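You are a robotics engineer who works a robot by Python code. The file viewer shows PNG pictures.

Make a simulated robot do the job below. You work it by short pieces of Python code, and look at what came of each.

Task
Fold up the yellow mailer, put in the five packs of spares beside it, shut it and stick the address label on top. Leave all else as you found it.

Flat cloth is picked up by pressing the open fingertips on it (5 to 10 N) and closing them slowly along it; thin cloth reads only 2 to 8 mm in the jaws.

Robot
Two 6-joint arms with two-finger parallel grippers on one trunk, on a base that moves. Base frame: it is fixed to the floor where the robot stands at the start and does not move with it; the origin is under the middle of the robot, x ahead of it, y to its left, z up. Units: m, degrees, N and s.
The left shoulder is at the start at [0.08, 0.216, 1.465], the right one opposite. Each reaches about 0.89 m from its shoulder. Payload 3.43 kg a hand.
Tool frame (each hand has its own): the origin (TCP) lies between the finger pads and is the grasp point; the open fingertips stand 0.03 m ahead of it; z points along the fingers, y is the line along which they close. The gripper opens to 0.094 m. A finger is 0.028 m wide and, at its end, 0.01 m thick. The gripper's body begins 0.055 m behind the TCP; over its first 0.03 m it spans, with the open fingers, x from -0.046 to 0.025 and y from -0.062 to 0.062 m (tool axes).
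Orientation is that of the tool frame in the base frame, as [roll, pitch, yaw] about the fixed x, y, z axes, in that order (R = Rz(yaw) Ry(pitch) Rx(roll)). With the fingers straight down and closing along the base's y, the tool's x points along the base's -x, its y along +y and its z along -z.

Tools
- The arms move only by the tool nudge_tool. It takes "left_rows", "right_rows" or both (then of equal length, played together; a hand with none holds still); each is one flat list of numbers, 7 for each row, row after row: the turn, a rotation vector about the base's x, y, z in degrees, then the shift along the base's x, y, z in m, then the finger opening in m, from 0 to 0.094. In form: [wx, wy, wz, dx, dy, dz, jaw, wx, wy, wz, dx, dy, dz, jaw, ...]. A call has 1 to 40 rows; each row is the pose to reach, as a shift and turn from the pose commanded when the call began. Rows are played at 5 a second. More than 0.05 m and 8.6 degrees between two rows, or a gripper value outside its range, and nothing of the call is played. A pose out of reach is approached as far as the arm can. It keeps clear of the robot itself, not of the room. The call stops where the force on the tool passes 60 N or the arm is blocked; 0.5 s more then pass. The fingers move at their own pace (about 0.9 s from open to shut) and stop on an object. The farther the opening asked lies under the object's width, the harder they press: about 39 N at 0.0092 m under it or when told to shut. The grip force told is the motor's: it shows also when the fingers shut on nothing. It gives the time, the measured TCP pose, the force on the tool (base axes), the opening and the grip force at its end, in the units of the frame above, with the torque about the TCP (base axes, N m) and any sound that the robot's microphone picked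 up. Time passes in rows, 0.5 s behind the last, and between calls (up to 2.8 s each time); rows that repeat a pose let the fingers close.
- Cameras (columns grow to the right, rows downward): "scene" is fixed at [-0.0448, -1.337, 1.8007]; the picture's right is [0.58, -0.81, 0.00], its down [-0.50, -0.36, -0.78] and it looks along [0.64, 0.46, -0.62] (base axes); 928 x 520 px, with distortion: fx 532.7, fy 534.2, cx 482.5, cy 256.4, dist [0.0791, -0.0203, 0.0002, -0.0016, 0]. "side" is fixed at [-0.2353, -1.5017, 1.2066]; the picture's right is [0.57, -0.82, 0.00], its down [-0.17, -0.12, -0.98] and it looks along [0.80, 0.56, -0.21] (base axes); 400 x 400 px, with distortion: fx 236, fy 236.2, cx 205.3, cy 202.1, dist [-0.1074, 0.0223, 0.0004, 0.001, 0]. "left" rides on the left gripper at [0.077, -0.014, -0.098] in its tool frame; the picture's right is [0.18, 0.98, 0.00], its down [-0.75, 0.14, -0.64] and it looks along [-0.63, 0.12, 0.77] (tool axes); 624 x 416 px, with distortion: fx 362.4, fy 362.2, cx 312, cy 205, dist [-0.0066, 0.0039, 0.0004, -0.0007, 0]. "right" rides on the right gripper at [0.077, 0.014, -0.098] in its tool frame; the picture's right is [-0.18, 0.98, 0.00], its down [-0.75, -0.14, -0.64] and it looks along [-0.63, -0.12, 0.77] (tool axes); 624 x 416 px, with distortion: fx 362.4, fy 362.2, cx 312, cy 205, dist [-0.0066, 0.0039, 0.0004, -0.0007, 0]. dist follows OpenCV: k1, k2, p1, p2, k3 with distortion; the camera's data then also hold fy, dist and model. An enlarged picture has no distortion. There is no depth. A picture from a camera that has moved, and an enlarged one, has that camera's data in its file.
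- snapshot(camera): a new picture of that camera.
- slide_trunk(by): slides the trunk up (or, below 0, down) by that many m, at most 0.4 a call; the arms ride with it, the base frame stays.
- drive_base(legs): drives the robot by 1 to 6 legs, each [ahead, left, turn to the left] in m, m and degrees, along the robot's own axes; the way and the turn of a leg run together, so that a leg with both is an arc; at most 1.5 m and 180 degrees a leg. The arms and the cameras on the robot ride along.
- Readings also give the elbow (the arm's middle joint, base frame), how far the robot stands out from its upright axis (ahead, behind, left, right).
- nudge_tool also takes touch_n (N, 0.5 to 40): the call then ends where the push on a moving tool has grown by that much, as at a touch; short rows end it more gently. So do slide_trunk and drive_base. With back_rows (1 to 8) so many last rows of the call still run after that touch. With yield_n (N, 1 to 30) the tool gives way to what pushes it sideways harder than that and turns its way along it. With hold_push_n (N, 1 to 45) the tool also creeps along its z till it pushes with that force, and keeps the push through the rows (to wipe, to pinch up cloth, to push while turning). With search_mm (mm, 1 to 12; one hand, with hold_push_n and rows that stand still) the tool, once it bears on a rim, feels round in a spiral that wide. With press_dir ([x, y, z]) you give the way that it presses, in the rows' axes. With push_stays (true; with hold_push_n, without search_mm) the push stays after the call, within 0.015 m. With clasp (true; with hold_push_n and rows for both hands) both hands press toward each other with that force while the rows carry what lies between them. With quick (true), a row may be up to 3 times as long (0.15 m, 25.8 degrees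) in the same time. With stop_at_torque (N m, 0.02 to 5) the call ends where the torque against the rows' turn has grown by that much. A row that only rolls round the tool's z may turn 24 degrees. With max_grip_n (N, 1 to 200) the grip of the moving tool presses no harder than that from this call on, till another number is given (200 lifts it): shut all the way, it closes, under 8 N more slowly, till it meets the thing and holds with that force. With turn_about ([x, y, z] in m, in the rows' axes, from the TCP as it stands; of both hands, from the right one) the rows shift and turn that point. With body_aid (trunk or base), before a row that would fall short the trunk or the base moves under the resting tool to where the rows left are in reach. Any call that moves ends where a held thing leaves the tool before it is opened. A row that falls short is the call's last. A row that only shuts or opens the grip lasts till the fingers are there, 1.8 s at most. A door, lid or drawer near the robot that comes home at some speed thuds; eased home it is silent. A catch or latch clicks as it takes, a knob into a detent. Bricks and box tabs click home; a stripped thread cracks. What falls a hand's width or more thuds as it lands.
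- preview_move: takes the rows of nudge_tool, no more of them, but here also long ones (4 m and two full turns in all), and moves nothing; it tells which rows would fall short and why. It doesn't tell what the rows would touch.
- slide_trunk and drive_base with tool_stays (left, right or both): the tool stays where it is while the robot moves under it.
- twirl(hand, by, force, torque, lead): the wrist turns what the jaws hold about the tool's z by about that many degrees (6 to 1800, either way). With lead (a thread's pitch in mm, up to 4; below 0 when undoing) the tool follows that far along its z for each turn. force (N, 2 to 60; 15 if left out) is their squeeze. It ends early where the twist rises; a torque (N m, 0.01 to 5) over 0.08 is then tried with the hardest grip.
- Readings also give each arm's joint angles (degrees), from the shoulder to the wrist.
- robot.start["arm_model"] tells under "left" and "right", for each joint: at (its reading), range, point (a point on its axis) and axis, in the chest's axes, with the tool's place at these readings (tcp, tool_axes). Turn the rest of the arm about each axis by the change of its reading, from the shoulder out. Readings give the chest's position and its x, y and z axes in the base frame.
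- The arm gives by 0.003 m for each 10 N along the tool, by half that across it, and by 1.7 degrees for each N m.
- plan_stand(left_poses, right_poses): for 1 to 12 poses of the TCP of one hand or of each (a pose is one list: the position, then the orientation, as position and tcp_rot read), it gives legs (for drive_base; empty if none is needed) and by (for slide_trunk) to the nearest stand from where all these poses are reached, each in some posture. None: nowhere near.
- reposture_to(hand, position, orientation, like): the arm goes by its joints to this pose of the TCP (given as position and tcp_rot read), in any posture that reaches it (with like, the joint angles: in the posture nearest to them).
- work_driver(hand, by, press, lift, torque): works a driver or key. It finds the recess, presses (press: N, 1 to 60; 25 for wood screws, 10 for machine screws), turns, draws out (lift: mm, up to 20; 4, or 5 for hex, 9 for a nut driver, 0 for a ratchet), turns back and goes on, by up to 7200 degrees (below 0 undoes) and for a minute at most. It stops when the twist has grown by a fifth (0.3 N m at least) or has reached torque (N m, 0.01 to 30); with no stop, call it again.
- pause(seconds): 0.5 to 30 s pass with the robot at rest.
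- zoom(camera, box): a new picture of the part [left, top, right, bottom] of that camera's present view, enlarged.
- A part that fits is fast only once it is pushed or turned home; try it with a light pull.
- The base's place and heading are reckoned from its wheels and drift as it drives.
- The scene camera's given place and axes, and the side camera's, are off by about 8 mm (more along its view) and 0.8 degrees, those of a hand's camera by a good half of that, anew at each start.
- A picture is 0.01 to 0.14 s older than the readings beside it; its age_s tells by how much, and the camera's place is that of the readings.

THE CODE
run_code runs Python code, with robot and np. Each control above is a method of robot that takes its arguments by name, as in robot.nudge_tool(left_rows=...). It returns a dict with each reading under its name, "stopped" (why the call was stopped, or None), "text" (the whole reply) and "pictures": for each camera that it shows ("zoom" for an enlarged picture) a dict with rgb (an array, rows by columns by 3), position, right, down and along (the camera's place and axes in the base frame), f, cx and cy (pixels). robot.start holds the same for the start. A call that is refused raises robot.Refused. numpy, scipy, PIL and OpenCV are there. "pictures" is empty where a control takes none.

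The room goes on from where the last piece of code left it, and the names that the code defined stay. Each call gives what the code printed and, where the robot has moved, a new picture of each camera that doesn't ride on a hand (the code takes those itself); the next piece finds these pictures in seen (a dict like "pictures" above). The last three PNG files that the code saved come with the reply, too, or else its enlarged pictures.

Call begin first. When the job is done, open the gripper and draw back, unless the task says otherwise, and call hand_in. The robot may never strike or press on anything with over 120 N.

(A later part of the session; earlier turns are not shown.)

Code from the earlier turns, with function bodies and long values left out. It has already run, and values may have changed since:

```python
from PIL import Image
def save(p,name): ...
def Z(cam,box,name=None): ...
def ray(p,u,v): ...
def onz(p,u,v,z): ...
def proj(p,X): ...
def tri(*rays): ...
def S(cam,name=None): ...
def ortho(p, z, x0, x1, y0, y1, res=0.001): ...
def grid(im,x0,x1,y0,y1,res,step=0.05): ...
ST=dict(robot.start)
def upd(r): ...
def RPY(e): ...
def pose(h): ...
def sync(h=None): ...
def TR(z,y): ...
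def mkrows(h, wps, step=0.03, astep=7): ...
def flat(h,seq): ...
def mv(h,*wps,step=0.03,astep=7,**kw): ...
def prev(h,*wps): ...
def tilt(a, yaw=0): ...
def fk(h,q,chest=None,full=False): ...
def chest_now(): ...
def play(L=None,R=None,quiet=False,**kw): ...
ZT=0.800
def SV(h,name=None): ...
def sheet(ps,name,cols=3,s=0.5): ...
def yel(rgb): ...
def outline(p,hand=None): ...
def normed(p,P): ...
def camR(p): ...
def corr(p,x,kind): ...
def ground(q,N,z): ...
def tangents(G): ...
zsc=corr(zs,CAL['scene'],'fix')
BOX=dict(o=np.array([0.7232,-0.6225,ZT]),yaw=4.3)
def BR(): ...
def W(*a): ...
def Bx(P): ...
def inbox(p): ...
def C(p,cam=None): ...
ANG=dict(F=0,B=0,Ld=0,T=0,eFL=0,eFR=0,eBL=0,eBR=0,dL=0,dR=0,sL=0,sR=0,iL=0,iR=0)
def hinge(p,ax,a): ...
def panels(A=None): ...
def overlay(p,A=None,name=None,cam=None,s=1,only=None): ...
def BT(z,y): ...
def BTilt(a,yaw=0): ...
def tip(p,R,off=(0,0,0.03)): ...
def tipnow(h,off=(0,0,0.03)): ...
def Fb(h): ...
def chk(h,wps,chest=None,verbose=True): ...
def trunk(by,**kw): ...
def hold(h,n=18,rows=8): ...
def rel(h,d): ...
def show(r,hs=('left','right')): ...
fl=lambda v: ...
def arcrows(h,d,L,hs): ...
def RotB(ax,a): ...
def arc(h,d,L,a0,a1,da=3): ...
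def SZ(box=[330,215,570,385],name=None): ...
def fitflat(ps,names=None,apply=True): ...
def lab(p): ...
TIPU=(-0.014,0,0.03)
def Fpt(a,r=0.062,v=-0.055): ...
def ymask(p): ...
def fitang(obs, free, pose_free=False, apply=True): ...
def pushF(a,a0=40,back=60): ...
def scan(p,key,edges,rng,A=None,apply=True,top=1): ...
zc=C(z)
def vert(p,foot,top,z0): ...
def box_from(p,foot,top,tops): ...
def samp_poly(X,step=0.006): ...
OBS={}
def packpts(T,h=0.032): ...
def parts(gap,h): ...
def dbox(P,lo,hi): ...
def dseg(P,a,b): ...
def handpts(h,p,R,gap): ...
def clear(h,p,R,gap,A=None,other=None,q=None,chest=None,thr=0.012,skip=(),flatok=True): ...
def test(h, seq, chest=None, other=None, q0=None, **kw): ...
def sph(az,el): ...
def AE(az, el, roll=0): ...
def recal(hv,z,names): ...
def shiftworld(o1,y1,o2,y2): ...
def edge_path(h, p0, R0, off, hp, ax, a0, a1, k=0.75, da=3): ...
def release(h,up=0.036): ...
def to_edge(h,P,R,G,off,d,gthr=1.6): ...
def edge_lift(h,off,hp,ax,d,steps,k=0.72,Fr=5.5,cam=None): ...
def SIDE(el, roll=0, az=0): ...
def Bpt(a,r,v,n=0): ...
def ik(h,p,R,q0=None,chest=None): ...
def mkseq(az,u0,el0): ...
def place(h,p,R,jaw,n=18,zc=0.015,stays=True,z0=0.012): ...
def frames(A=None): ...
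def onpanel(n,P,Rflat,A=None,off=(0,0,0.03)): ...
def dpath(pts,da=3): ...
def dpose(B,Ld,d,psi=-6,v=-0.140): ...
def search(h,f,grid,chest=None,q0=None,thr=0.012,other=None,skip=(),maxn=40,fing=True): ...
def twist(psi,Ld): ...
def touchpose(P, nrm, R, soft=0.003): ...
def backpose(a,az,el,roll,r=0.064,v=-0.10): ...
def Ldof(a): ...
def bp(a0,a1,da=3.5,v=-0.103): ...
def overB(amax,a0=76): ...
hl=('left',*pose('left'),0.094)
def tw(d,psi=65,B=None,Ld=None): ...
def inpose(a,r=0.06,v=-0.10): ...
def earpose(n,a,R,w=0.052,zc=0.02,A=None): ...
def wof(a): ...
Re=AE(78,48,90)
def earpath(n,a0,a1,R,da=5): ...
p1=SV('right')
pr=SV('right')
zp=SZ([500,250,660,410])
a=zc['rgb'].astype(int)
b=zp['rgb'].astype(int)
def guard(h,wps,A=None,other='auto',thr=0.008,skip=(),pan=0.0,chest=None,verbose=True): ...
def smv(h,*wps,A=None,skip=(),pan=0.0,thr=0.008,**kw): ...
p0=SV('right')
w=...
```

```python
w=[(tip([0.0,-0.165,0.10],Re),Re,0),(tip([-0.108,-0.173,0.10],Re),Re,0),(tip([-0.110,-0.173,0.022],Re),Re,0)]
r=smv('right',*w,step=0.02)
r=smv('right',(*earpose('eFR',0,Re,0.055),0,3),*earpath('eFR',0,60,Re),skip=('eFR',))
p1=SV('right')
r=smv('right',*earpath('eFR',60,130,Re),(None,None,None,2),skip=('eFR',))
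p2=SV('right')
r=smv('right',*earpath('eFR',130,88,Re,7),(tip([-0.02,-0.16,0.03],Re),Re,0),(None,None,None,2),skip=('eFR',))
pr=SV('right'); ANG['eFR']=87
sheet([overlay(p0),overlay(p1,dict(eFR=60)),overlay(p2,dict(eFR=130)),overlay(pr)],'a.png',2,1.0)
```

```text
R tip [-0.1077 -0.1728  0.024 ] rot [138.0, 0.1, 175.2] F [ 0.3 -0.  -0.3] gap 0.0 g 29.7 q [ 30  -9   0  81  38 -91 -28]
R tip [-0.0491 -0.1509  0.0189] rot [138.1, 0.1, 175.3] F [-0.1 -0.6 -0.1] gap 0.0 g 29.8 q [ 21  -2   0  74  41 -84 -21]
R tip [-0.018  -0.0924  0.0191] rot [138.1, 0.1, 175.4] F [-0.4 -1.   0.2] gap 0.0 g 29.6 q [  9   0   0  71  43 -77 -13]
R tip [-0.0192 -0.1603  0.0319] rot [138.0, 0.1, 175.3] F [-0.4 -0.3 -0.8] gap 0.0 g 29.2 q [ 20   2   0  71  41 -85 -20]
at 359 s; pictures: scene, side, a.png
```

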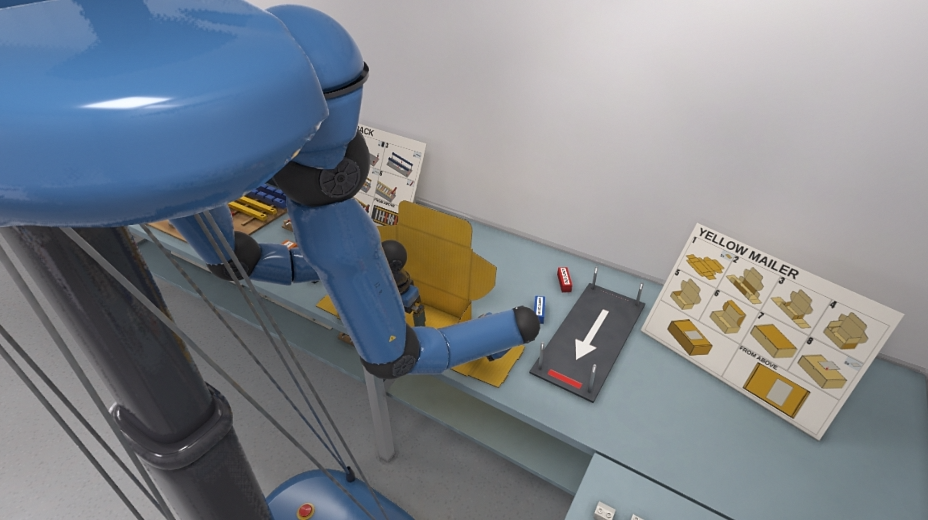

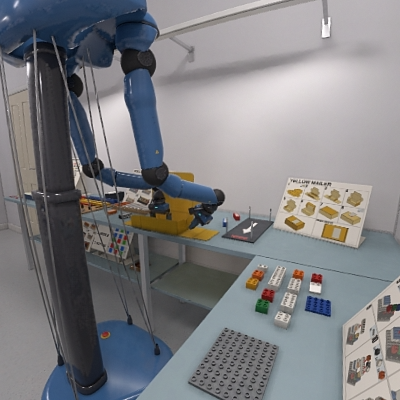

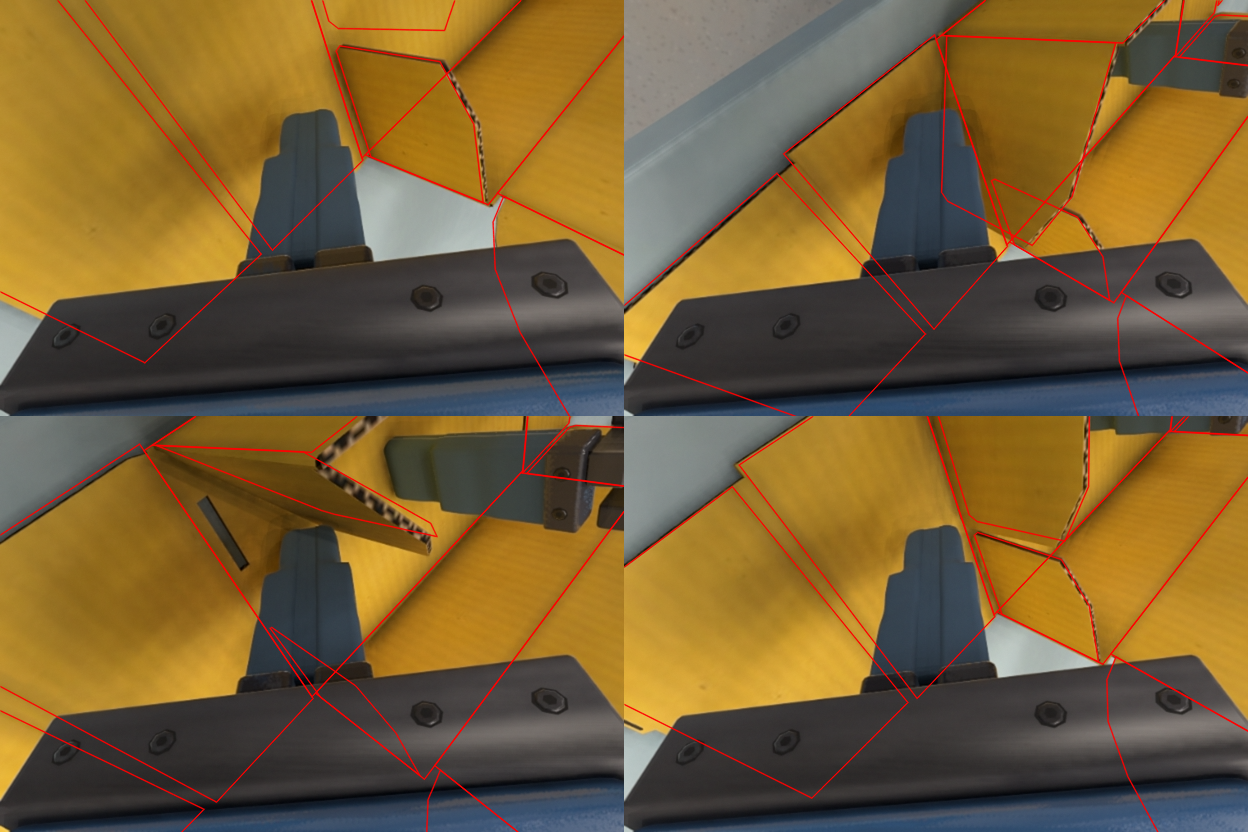

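```python
ANG.update(eFR=86,eBR=87,F=87)
release('left'); R5=BTilt(5); ReL=AE(-78,48,-90)
smv('left',(tip([-0.015,0.03,0.10],R5),R5,0.0),(tip([-0.01,0.17,0.11],R5),R5,0),(tip([0.0,0.19,0.11],ReL),ReL,0))
sync('right')
smv('right',(tip([-0.02,-0.165,0.11],Re),Re,0),(tip([-0.015,-0.10,0.11],R5),R5,0),(tip([-0.012,-0.03,0.10],R5),R5,0.094),(tip([-0.012,-0.03,0.03],R5),R5,0.094))
place('right',[-0.012,-0.03],R5,0.094,n=25,z0=0.014)
pl=SV('left'); z=SZ([330,190,570,400]); overlay(z,name='b.png'); overlay(pl,name='c.png',s=1.5)
fitflat([pl],['L','base'],apply=False); fitflat([z],['R','L','base'],apply=False)
```

```text
L tip [0.0008 0.1883 0.1107] rot [-137.6, 0.2, -161.1] F [-0.1  0.9  0.6] gap 0.0002 g 29.5 q [ 20  -6   0  95  42 -92  -4]
R tip [-0.011  -0.0308  0.0283] rot [179.6, 4.9, -172.7] F [-0.4 -1.5  0.2] gap 0.0937 g 0.0 q [-27   2   0  82  -2 -80  23]
R tip [-0.015  -0.0298  0.0048] rot [180.0, 4.9, -172.6] F [-1.  -0.7  1.4] gap 0.0938 g 0.1 q [-28   3   0  76  -2 -75  24]
  > stopped in row 8 (right hand): touch
R tip [-0.0149 -0.0298  0.0044] rot [180.0, 4.9, -172.7] F [-4.2 -3.3 24.9] gap 0.0938 g 0.1 q [-27   3   0  76  -2 -75  24]
fit [-0.001  -0.0007] -0.2179737599946674 379 706 0.47102215646639933
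fit [-0.0003  0.0003] 0.22527269577763898 333 2043 0.30748680131945766
at 373 s; pictures: scene, side, b.png, c.png
```

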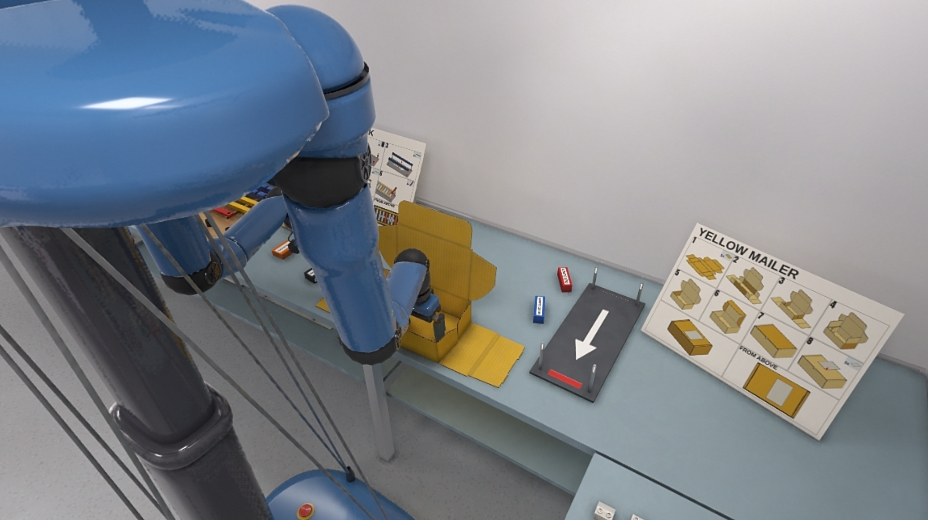

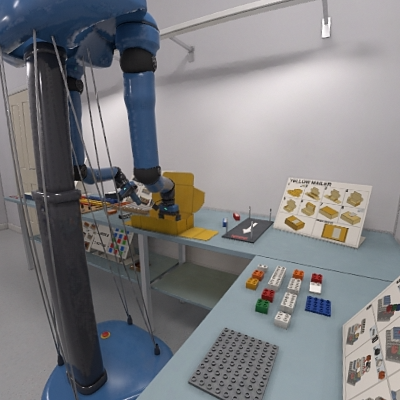

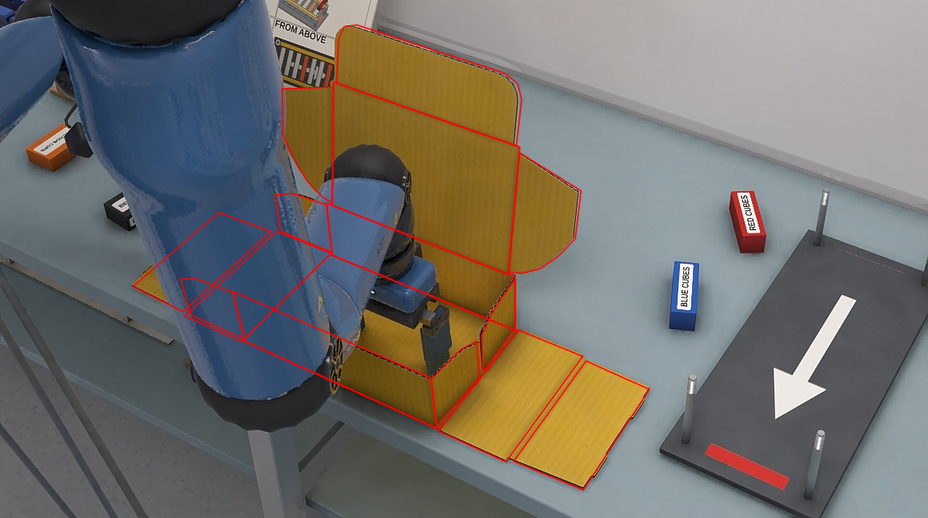

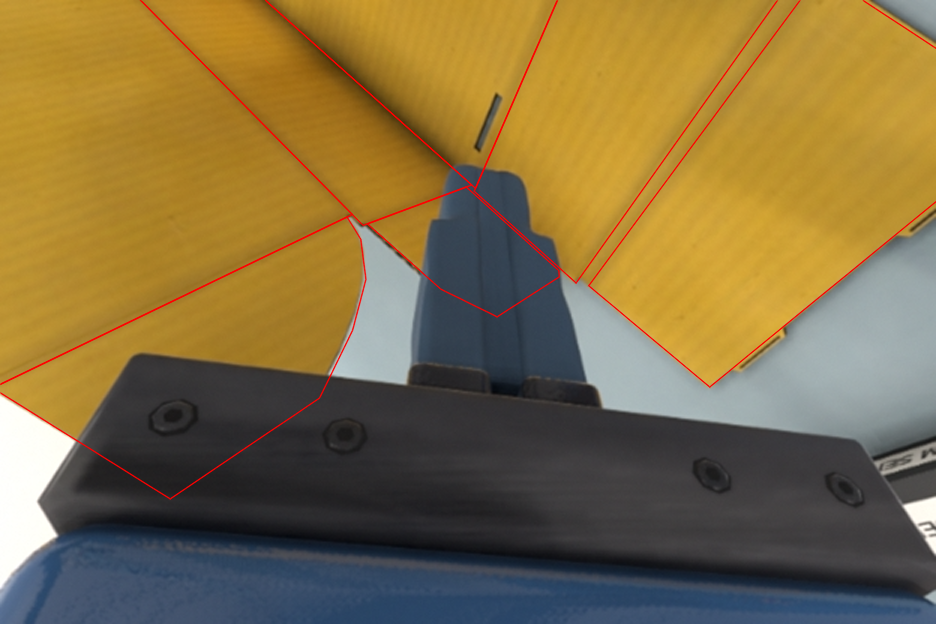

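```python
sync('left')
w=[(tip([0.04,0.205,0.10],ReL),ReL,0),(tip([0.104,0.205,0.09],ReL),ReL,0),(tip([0.105,0.19,0.03],ReL),ReL,0),(tip([0.105,0.173,0.027],ReL),ReL,0)]
r=smv('left',*w,step=0.02)
r=smv('left',(*earpose('eBL',0,ReL,0.055),0,3),*earpath('eBL',0,60,ReL),skip=('eBL',))
p1=SV('left')
r=smv('left',*earpath('eBL',60,131,ReL),(None,None,None,2),skip=('eBL',))
p2=SV('left')
r=smv('left',*earpath('eBL',131,88,ReL,7),(tip([0.02,0.16,0.027],ReL),ReL,0),(None,None,None,2),skip=('eBL',))
ANG['eBL']=87; p3=SV('left')
w=[(tip([0.0,0.165,0.10],ReL),ReL,0),(tip([-0.108,0.173,0.10],ReL),ReL,0),(tip([-0.110,0.173,0.022],ReL),ReL,0)]
r=smv('left',*w,step=0.02)
r=smv('left',(*earpose('eFL',0,ReL,0.055),0,3),*earpath('eFL',0,60,ReL),*earpath('eFL',60,131,ReL),(None,None,None,2),skip=('eFL',))
r=smv('left',*earpath('eFL',131,88,ReL,7),(tip([-0.02,0.16,0.03],ReL),ReL,0),(None,None,None,2),skip=('eFL',))
pl=SV('left'); ANG['eFL']=87
sheet([overlay(p1,dict(eBL=60,eFL=0)),overlay(p2,dict(eBL=131,eFL=0)),overlay(p3,dict(eFL=0)),overlay(pl)],'a.png',2,1.0)
```

```text
L tip [0.1058 0.1731 0.0265] rot [-137.9, -0.3, -160.8] F [-1.   1.1 -0.1] gap 0.0002 g 29.4 q [ 14  17   0  50  45 -72 -14]
near left {'dL/body': 8} OK
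L tip [0.0493 0.1558 0.0142] rot [-137.9, -0.3, -160.8] F [-0.2  1.6  0.3] gap 0.0002 g 29.8 q [ 12   6   0  62  44 -72 -12]
near left {'dL/body': -1} REFUSED
Traceback (most recent call last):
  File "code82", line 7, in <module>
    r=smv('left',*earpath('eBL',60,131,ReL),(None,None,None,2),skip=('eBL',))
  File "code78", line 20, in smv
    if not guard(h,wps,A,skip=skip,pan=pan,thr=thr): raise RuntimeError('guard')
                                                     ^^^^^^^^^^^^^^^^^^^^^^^^^^^
RuntimeError: guard
at 380 s; pictures: scene, side
```

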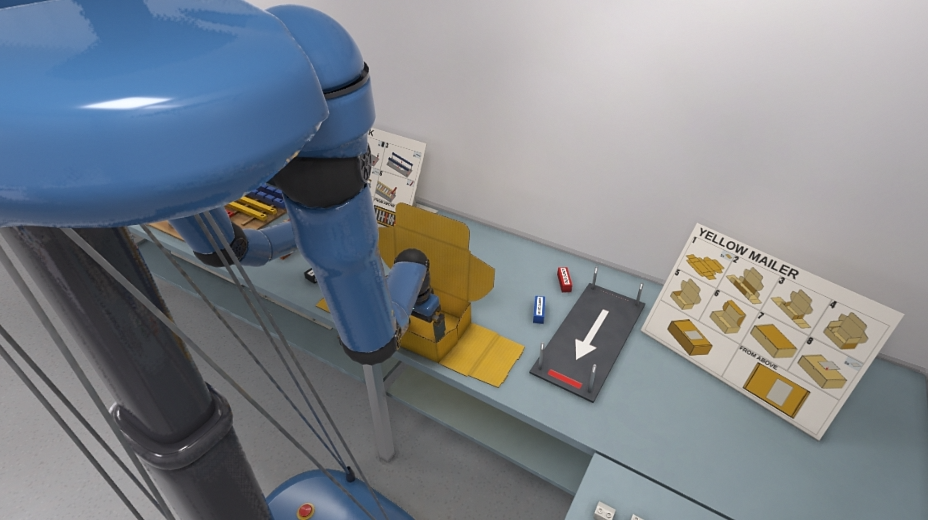

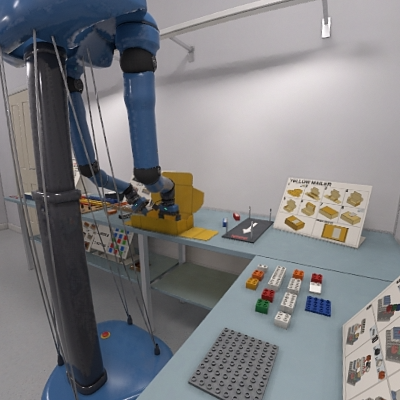

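```python
def wof(a): return np.interp(a,[0,60,85,135],[0.055,0.05,0.057,0.061])
r=smv('left',*earpath('eBL',60,131,ReL),(None,None,None,2),skip=('eBL',))
p2=SV('left')
r=smv('left',*earpath('eBL',131,88,ReL,7),(tip([0.02,0.16,0.027],ReL),ReL,0),(None,None,None,2),skip=('eBL',))
ANG['eBL']=87; p3=SV('left')
def wof(a): return np.interp(a,[0,80,135],[0.055,0.045,0.06])
w=[(tip([0.0,0.165,0.10],ReL),ReL,0),(tip([-0.108,0.173,0.10],ReL),ReL,0),(tip([-0.110,0.173,0.022],ReL),ReL,0)]
r=smv('left',*w,step=0.02)
r=smv('left',(*earpose('eFL',0,ReL,0.055),0,3),*earpath('eFL',0,60,ReL),*earpath('eFL',60,131,ReL),(None,None,None,2),skip=('eFL',))
r=smv('left',*earpath('eFL',131,88,ReL,7),(tip([-0.02,0.16,0.03],ReL),ReL,0),(None,None,None,2),skip=('eFL',))
pl=SV('left'); ANG['eFL']=87
sheet([overlay(p1,dict(eBL=60,eFL=0)),overlay(p2,dict(eBL=131,eFL=0)),overlay(p3,dict(eFL=0)),overlay(pl)],'a.png',2,1.0)
```

```text
near left {'dL/body': 5} OK
L tip [0.0163 0.0854 0.0143] rot [-137.9, -0.2, -160.7] F [0.5 2.  0. ] gap 0.0002 g 29.7 q [  1   0   0  70  45 -66  -3]
L tip [0.0233 0.1599 0.0255] rot [-137.9, -0.3, -160.8] F [-0.4  0.2 -0.2] gap 0.0002 g 29.7 q [ 14   1   0  71  44 -76 -11]
L tip [-0.1094  0.1739  0.0206] rot [-138.0, -0.3, -160.6] F [ 0.6  0.7 -0.4] gap 0.0002 g 29.7 q [ 24 -18   0  88  42 -81 -19]
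L tip [-0.0169  0.0912  0.0167] rot [-138.0, -0.2, -160.6] F [ 0.8 -0.3  0.6] gap 0.0002 g 29.2 q [  2  -6   0  77  45 -67  -3]
L tip [-0.0169  0.1621  0.0287] rot [-138.0, -0.2, -160.6] F [ 0.4  0.1 -0.9] gap 0.0002 g 29.4 q [ 16  -6   0  79  43 -78 -11]
at 398 s; pictures: scene, side, a.png
```

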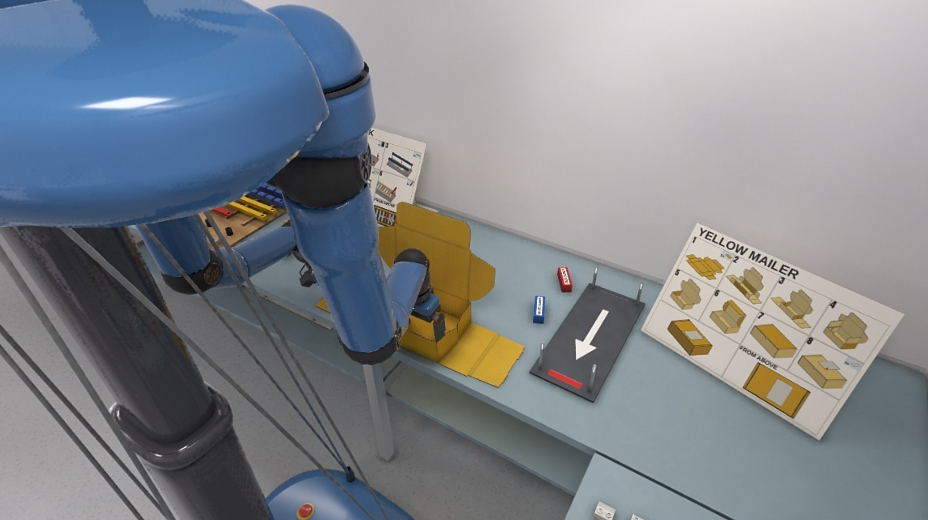

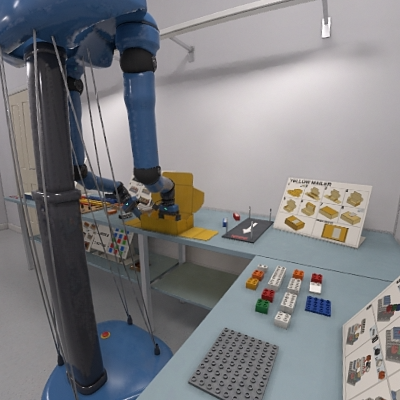

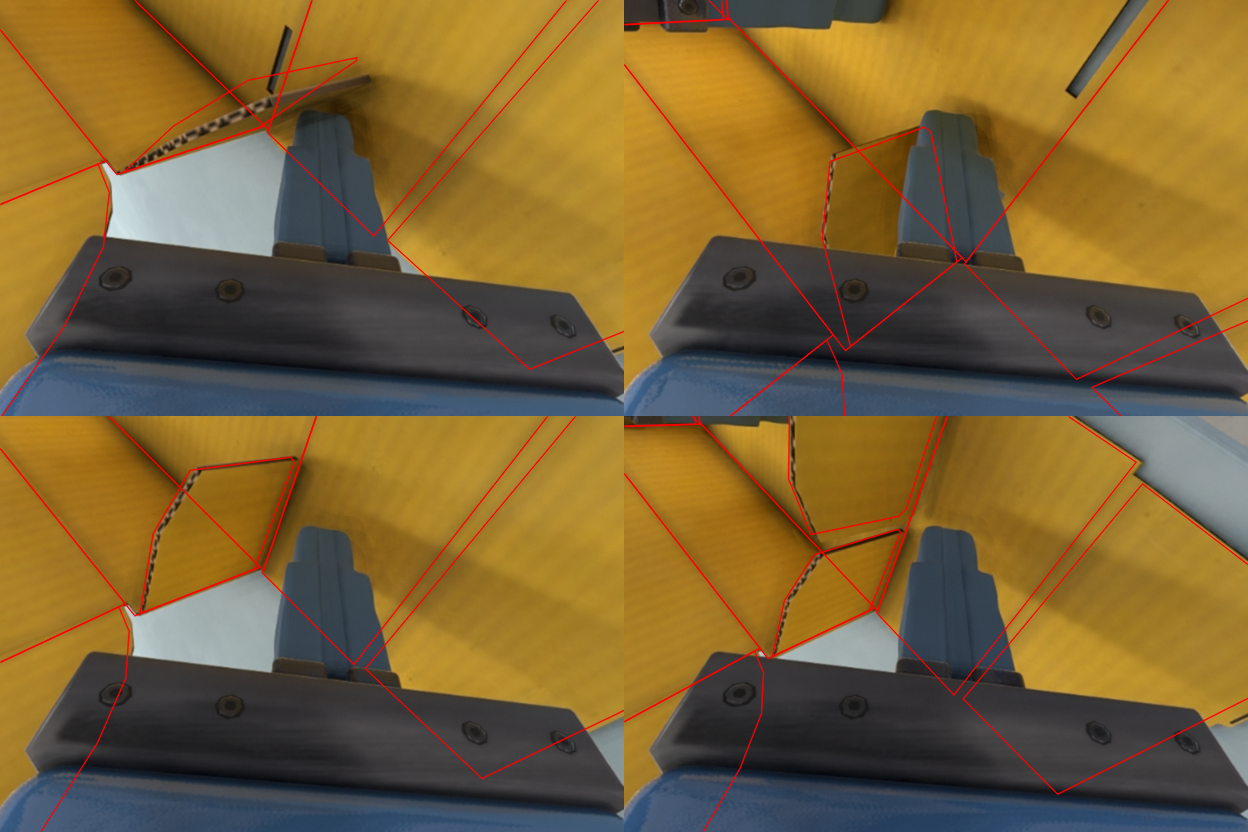

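```python
ANG.update(eFL=86,eBL=86,F=88,B=90,dR=-5)
zt=SZ([330,290,570,420],'a.png')
for uv in((1160-624,2),(623,62)): print(Bx(onz(C(pl),*uv,ZT)))
E=[onz(zsc,*uv,ZT) for uv in((0,250),(160,328),(540,508))]; print(E,Bx(E))
b=(-0.16,0.0,-0.35,0.35)
im=ortho(inbox(C(zt)),0.0,*b,0.0007); Image.fromarray(grid(im,*b,0.0007,0.04)).save('b.png')
im=ortho(inbox(C(pl)),0.0,*b,0.0007); Image.fromarray(grid(im,*b,0.0007,0.04)).save('c.png')
```

```text
[-0.0905  0.1944  0.    ]
[-0.0894  0.2245  0.    ]
[array([ 0.5311, -0.2809,  0.8   ]), array([ 0.5512, -0.4692,  0.8   ]), array([ 0.5955, -0.8448,  0.8   ])] [[-0.0838  0.367   0.    ]
 [-0.0878  0.1778  0.    ]
 [-0.0916 -0.2005  0.    ]]
at 398 s; pictures: a.png, b.png, c.png
```

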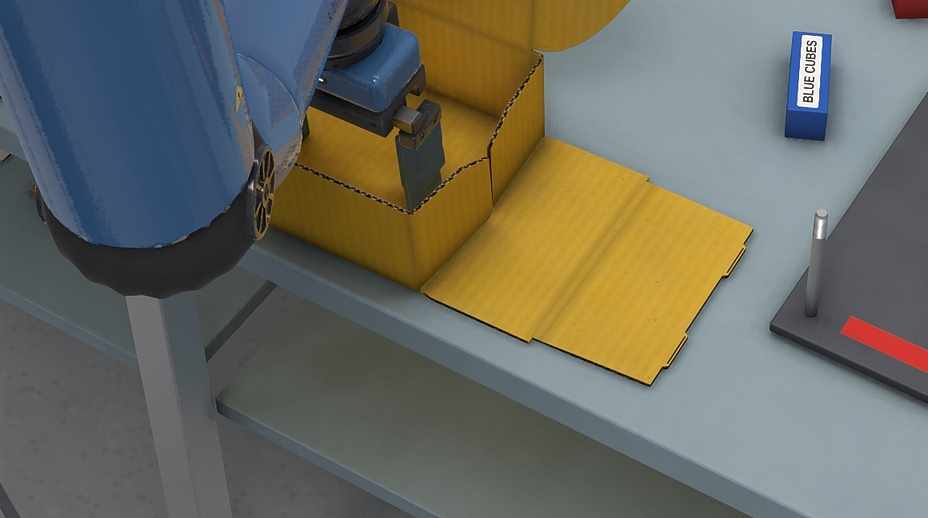

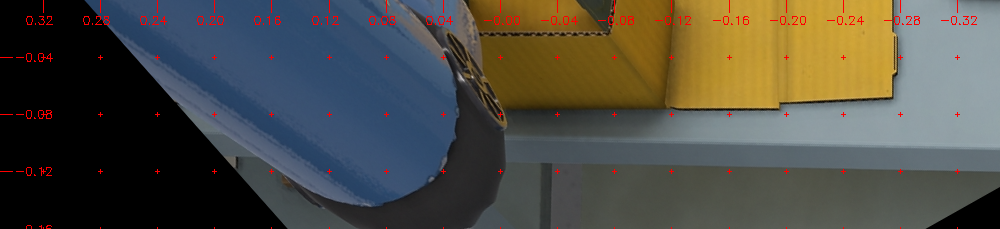

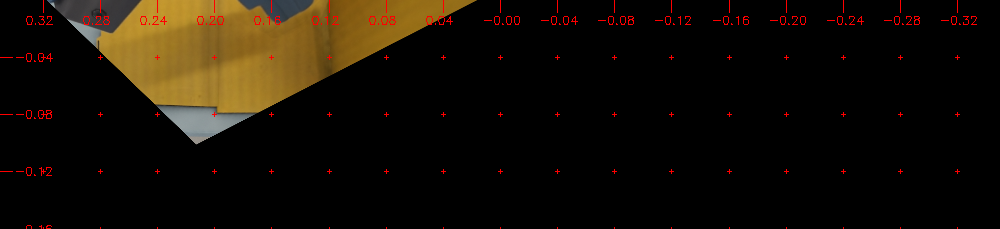

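```python
EDGE=W(np.array([[-0.094,0.2,0],[-0.103,-0.2,0]]))
def edge_u(v):
    e=Bx(EDGE); return e[0,0]+(v-e[0,1])*(e[1,0]-e[0,0])/(e[1,1]-e[0,1])
release('right'); sync()
smv('right',(tip([-0.014,-0.03,0.10],R5),R5,0.07),(tip([-0.01,-0.05,0.115],R5),R5,0.07),quiet=True)
RLL=AE(-90,72,0)
smv('left',(tip([-0.02,0.2,0.12],ReL),ReL,0),(tip([0.0,0.235,0.115],RLL),RLL,0),quiet=True)
r=upd(robot.drive_base(legs=[[-0.11,0,0]])); sync(); show(r); print(r['robot x, y, heading'])
RY=BTilt(0,90)
smv('right',(tip([-0.03,-0.06,0.13],RY),RY,0.075),quiet=True)
smv('left',(tip([0.0,0.235,0.13],RLL),RLL,0),quiet=True)
r=upd(robot.slide_trunk(by=-0.06,tool_stays='both')); sync(); show(r)
pl=SV('left'); pr=SV('right'); z=SZ([330,190,570,400])
fitflat([pl],['L','base'],apply=False); fitflat([z],['R','L','base'],apply=False)
overlay(pl,name='a.png',s=1.5); overlay(pr,name='b.png',s=1.5); overlay(z,name='c.png')
```

```text
L tip [-0.1117  0.2401  0.1179] rot [179.9, 18.2, 97.1] F [-0.5  0.3  0.3] gap 0.0002 g 30.2 q [  13   -3    0  101   18 -101  -96]
R tip [-0.1217 -0.0431  0.1168] rot [-179.9, 5.2, -172.7] F [0.7 0.3 0.3] gap 0.0697 g 0.1 q [-24   0   0 100  -2 -96  20]
[0.1196, -0.6496, 3.6]
L tip [0.004  0.2385 0.1307] rot [180.0, 18.3, 97.0] F [0.3 0.1 0. ] gap 0.0002 g 30.1 q [  10   16    0   90   19 -108  -91]
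R tip [-0.0276 -0.0602  0.1302] rot [-179.9, -0.3, -82.7] F [ 0.3 -0.2 -0.2] gap 0.0746 g 0.1 q [ -18   18    0   91    0 -108  -76]
fit [0.0003 0.0009] 0.11808386873162732 183 427 0.2270970374473416
fit [0.0007 0.0006] -0.006513762201776682 419 2403 0.31897776664483196
at 413 s; pictures: scene, side, a.png, b.png, c.png
```

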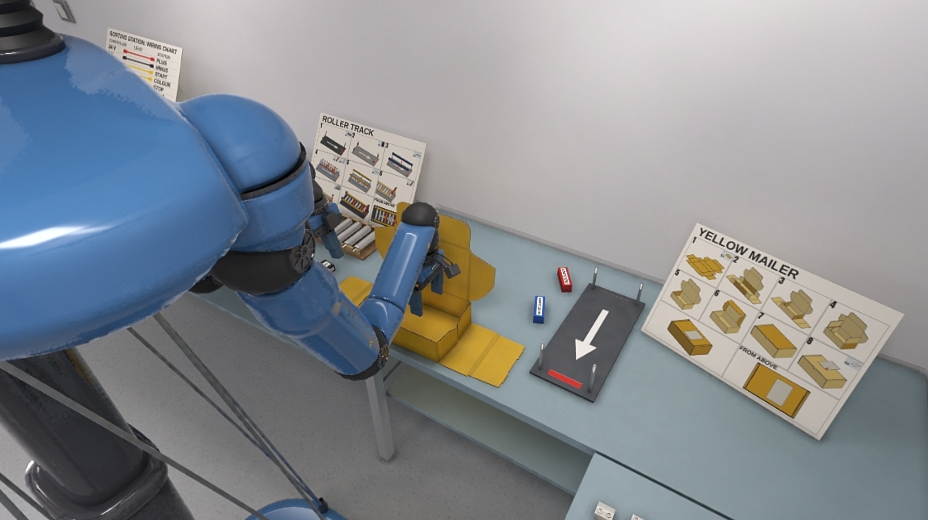

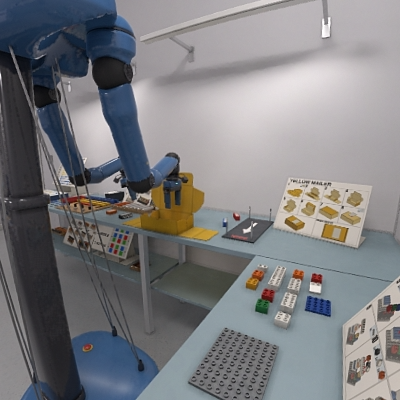

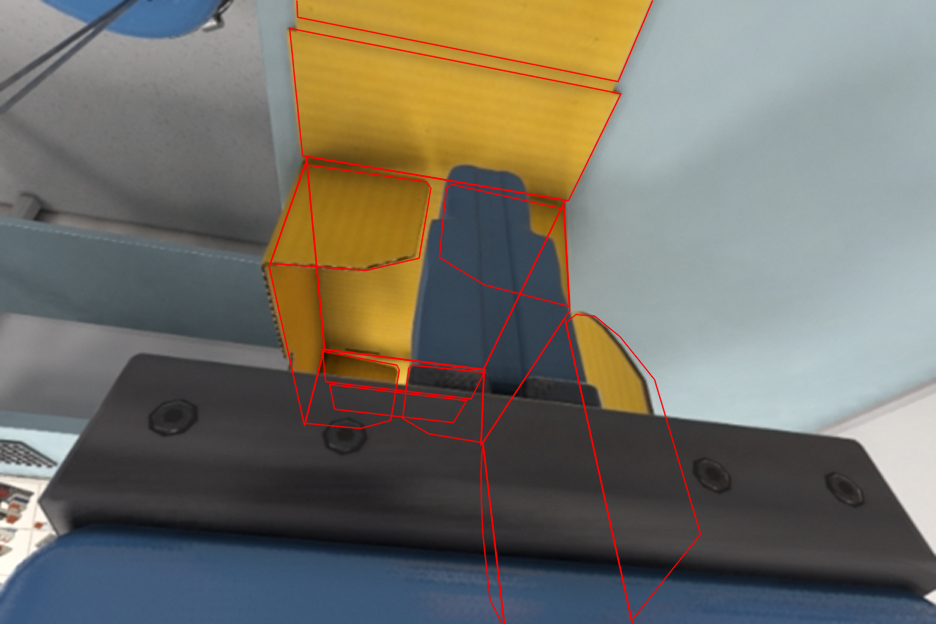

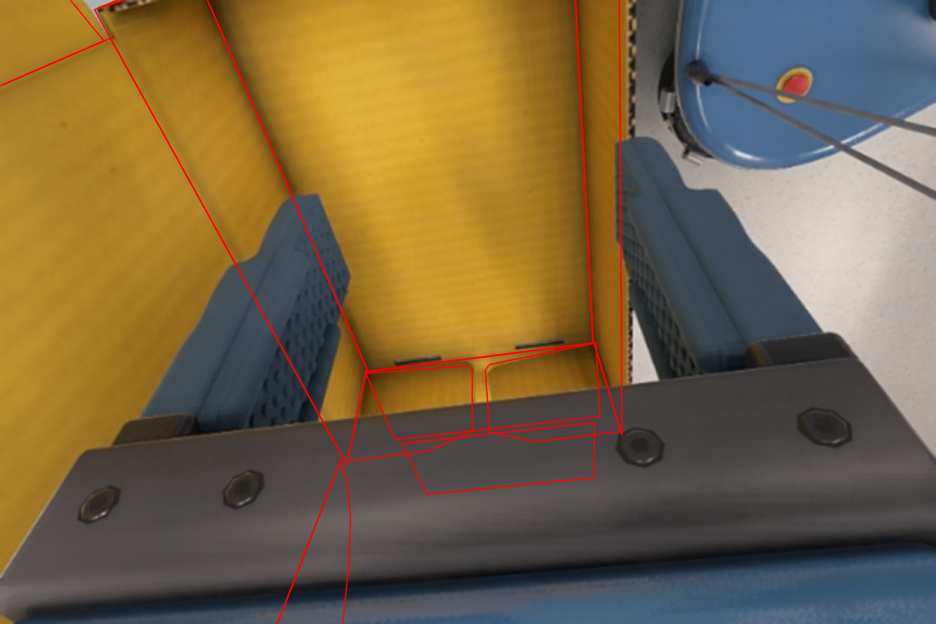

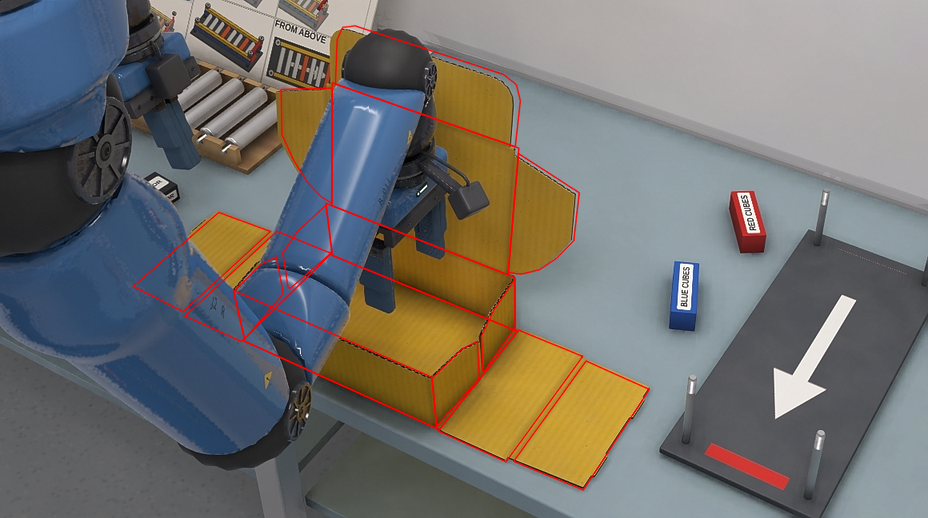

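```python
ANG.update(F=85.5,B=91,Ld=-8,T=-2,dR=-6)
smv('right',(tip([0.0,-0.05,0.10],RY),RY,0.07),(tip([0.0,-0.05,0.03],RY),RY,0.07),quiet=True,pan=0.004)
place('right',[0.0,-0.05],RY,0.07,stays=False)
r=mv('right',(None,None,None,6),(rel('right',[-0.046,0,0]),None,None,14),(None,None,None,2),hold_push_n=20)
release('right',0.025); show(ST)
BOX['o']=W(-0.042,0,0)
pl=SV('left'); z=SZ([330,190,570,420])
fitflat([z,pl],['R','L','base']); print([edge_u(v) for v in(0.18,0,-0.18)])
overlay(pl,name='a.png',s=1.5); overlay(z,name='c.png')
```

```text
R tip [ 0.0026 -0.0489  0.0039] rot [-179.9, -0.2, -82.7] F [ 1.8 -0.7  1.4] gap 0.07 g 0.0 q [-18  24   0  58   0 -82 -76]
  > stopped in row 8 (right hand): touch
R tip [-0.038  -0.0486  0.002 ] rot [-179.8, 0.0, -82.7] F [ 9.1 -0.1 18.7] gap 0.0688 g 0.1 q [-19  16   0  70   0 -86 -74]
L tip [0.0048 0.2389 0.1284] rot [180.0, 18.3, 97.0] F [-0.3  0.5  0.3] gap 0.0002 g 29.6 q [  10   16    0   90   19 -108  -91]
R tip [-0.0445 -0.0493  0.0178] rot [-179.8, -0.3, -82.7] F [-0.2  0.2  0.6] gap 0.0696 g 0.1 q [-20  15   0  74   0 -89 -74]
fit [0.0156 0.0023] -1.2316542974905405 574 2685 0.4061784473622069
{'o': array([ 0.6344, -0.6354,  0.8   ]), 'yaw': np.float64(6.075061753561606)}
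[np.float64(-0.07185813712442543), np.float64(-0.07203809786164668), np.float64(-0.07221805859886792)]
at 423 s; pictures: scene, side, a.png, c.png
```

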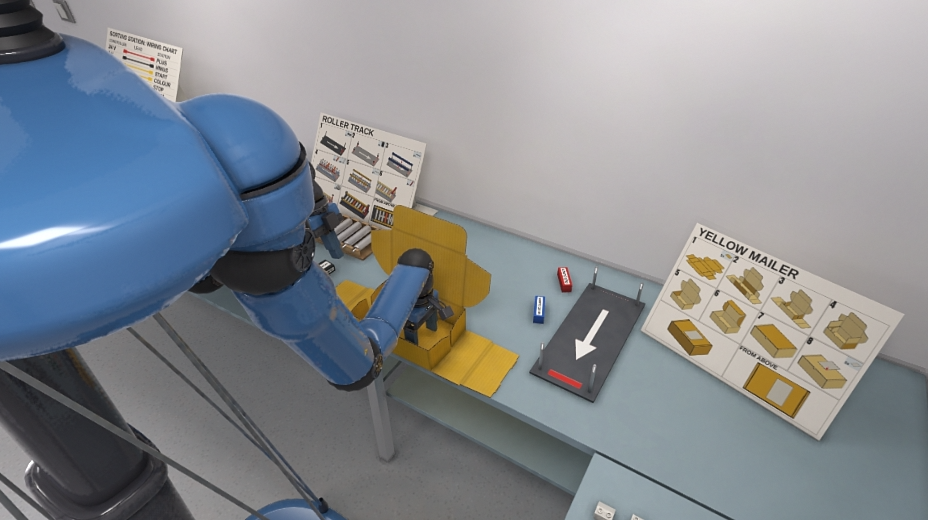

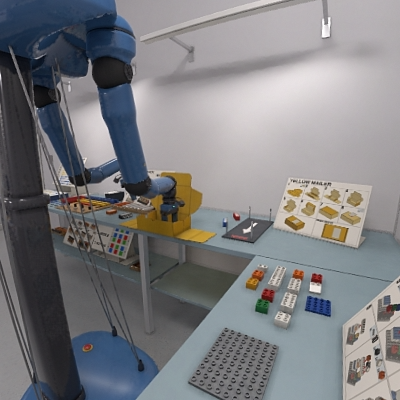

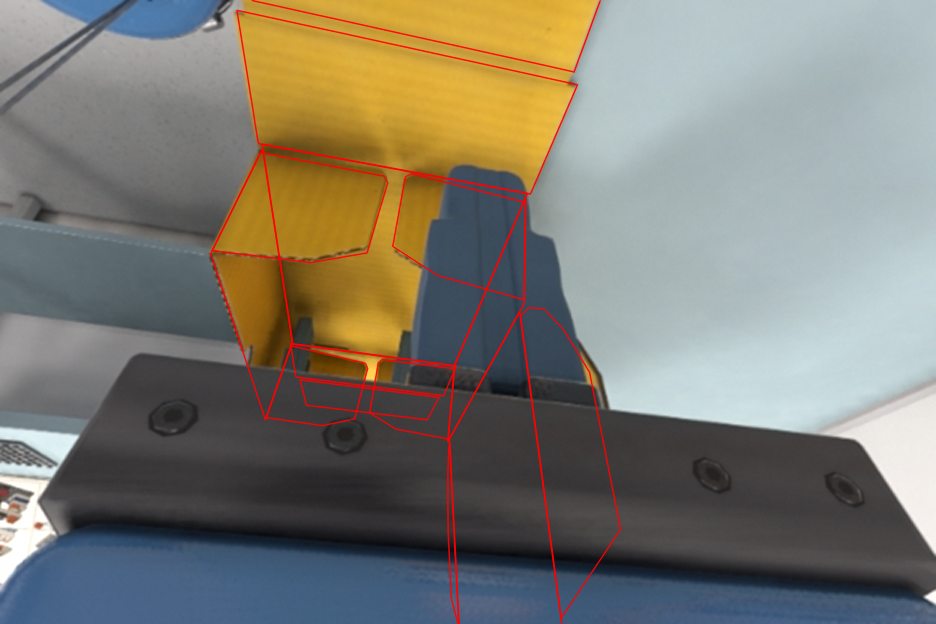

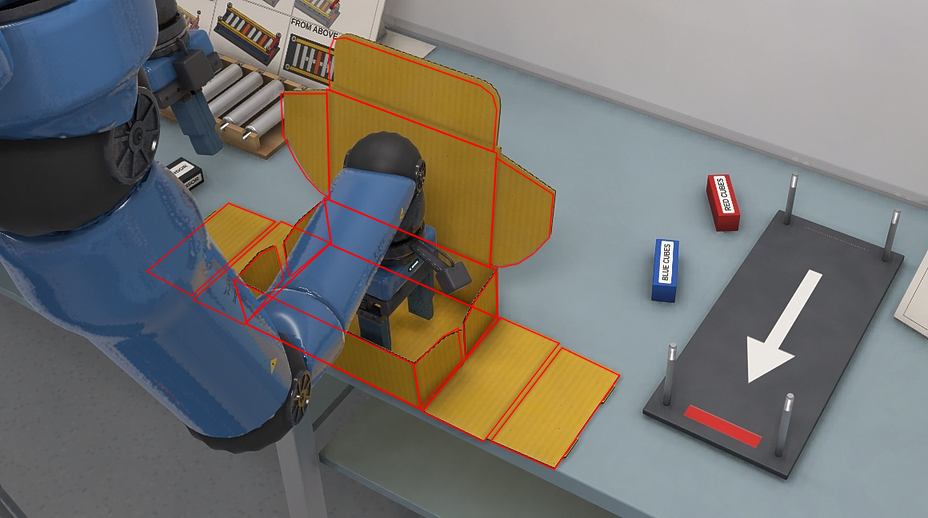

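```python
RY=BTilt(0,90)
place('right',[0.005,-0.04],RY,0.04,stays=False)
r=mv('right',(None,None,None,6),(rel('right',[-0.031,0,0]),None,None,10),(None,None,None,2),hold_push_n=20)
release('right',0.025); show(ST)
BOX['o']=W(-0.018,0,0)
pl=SV('left'); z=SZ([330,190,570,420])
fitflat([z,pl],['R','L','base']); print([edge_u(v) for v in(0.18,0,-0.18)])
overlay(pl,name='a.png',s=1.5); overlay(z,name='c.png')
```

```text
R tip [ 0.0057 -0.0403  0.0036] rot [179.9, 0.2, -83.7] F [-0.3 -0.9  1.6] gap 0.0399 g 0.3 q [-20  20   0  65   0 -84 -73]
  > stopped in row 7 (right hand): touch
R tip [-0.021  -0.0385  0.0037] rot [-179.7, 0.2, -83.7] F [ 6.2  0.1 19. ] gap 0.0389 g 0.0 q [-21  15   0  71   0 -86 -72]
L tip [0.0256 0.2363 0.1296] rot [180.0, 18.3, 97.0] F [0.1 0.5 0.6] gap 0.0002 g 30.1 q [  10   16    0   90   19 -108  -91]
R tip [-0.0258 -0.0418  0.019 ] rot [179.8, 0.2, -83.7] F [ 0.7  0.  -0.5] gap 0.0393 g 0.0 q [-21  14   0  76   0 -90 -72]
fit [-0.0039  0.0006] -1.2673887091391622 555 2889 0.4242899408248943
{'o': array([ 0.6126, -0.637 ,  0.8   ]), 'yaw': np.float64(4.807673044422444)}
[np.float64(-0.05396236923824608), np.float64(-0.05016014549057827), np.float64(-0.04635792174291045)]
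at 431 s; pictures: scene, side, a.png, c.png
```

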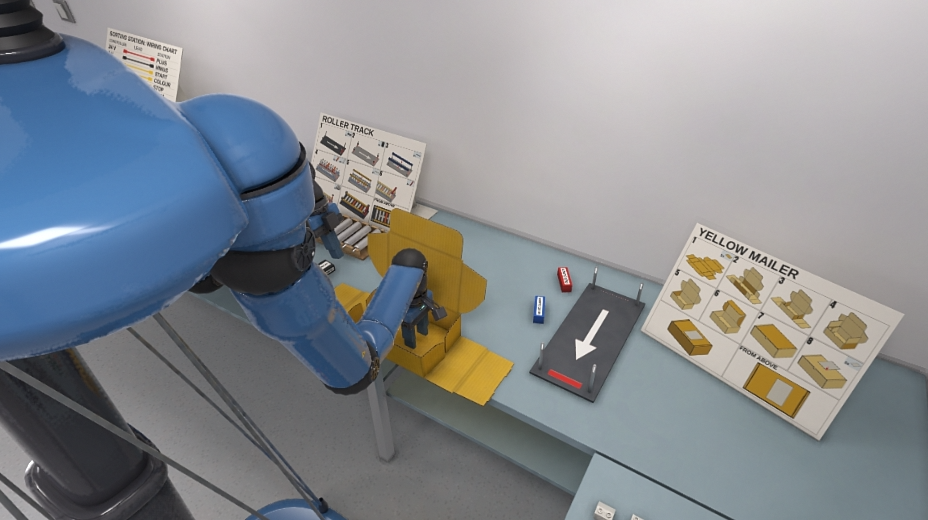

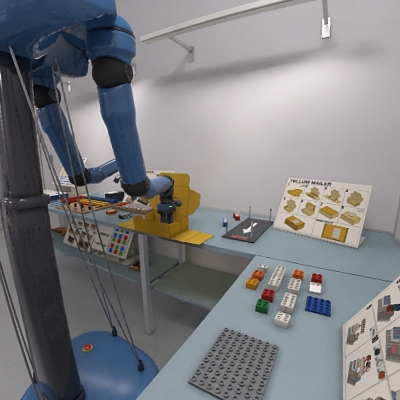

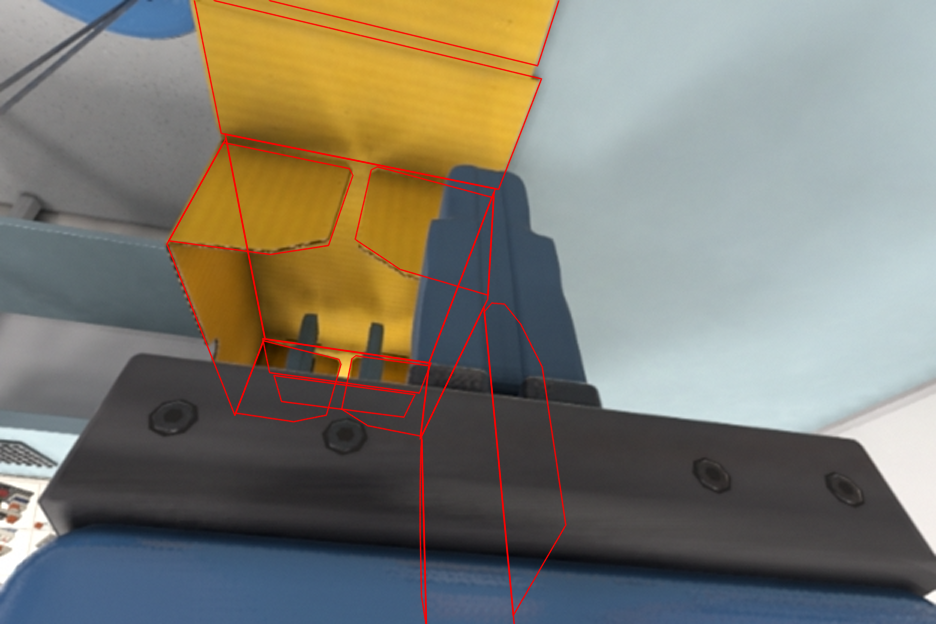

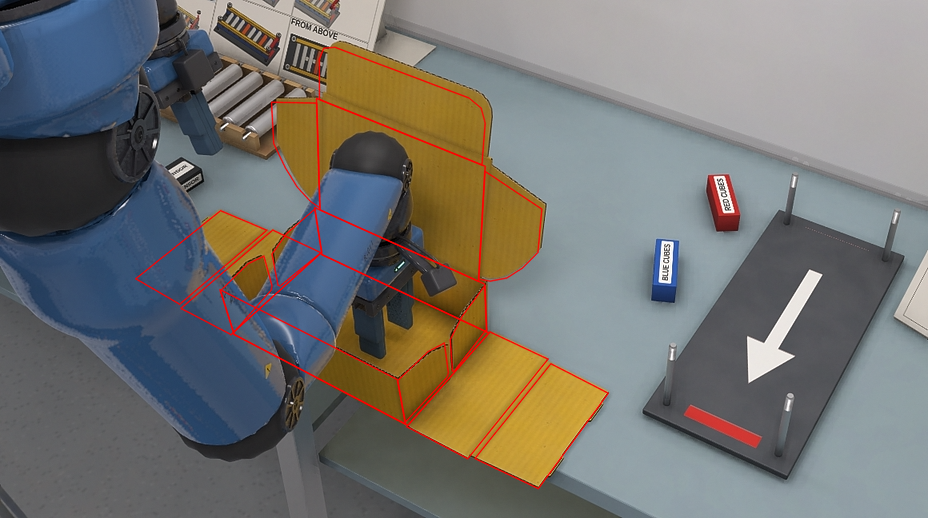

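```python
ANG.update(B=89,Ld=-9)
RY=BTilt(0,90)
place('right',[0.003,-0.058],RY,0.066,n=25)
R45=BTilt(45); sync('left')
w=[(tip([-0.08,0.22,0.11],R45),R45,0),(tip([-0.115,0.185,0.03],R45,TIPU),R45,0),(tip([-0.10,0.18,-0.022],R45,TIPU),R45,0),(tip([-0.066,0.18,-0.022],R45,TIPU),R45,0)]
test('left',[(a,b,0.0) for a,b,c in mkrows('left',w,0.06,35)],other=('right',*pose('right'),0.066),thr=0.015)
prev('left',*w)
```

```text
R tip [ 0.0027 -0.0565  0.0031] rot [180.0, -0.3, -85.2] F [ 0.6 -0.4  0.2] gap 0.0657 g 0.1 q [-19  14   0  72   0 -87 -72]
  > stopped in row 7 (right hand): touch
R tip [ 0.0025 -0.0564  0.0028] rot [180.0, -0.3, -85.2] F [-3.5 -3.7 22.5] gap 0.0658 g 0.4 q [-19  15   0  71   0 -86 -72]
[0.001 0.227 0.122] q [ 12  -1 108  23 -93 -67]  []
[-0.038  0.222  0.116] q [ 10 -18 119  19 -70 -41]  []
[-0.08  0.22  0.11] q [ -6 -31 122  -7 -47  10]  []
[-0.102  0.202  0.065] q [-14 -33 115 -17 -40  24]  []
[-0.125  0.185  0.02 ] q [-24 -33 106 -31 -36  44]  []
[-0.11   0.18  -0.032] q [-23 -27  93 -37 -29  51]  ['table/F+ -25', 'table/F- -25', 'table/body 11', 'table/car 13', 'table/cam -27', 'table/brk 11']
[-0.076  0.18  -0.032] q [-19 -22  90 -30 -28  42]  ['table/F+ -25', 'table/F- -25', 'table/body 11', 'table/car 13', 'table/cam -27', 'table/brk 11']
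every row is in reach
at 436 s; pictures: scene, side
```

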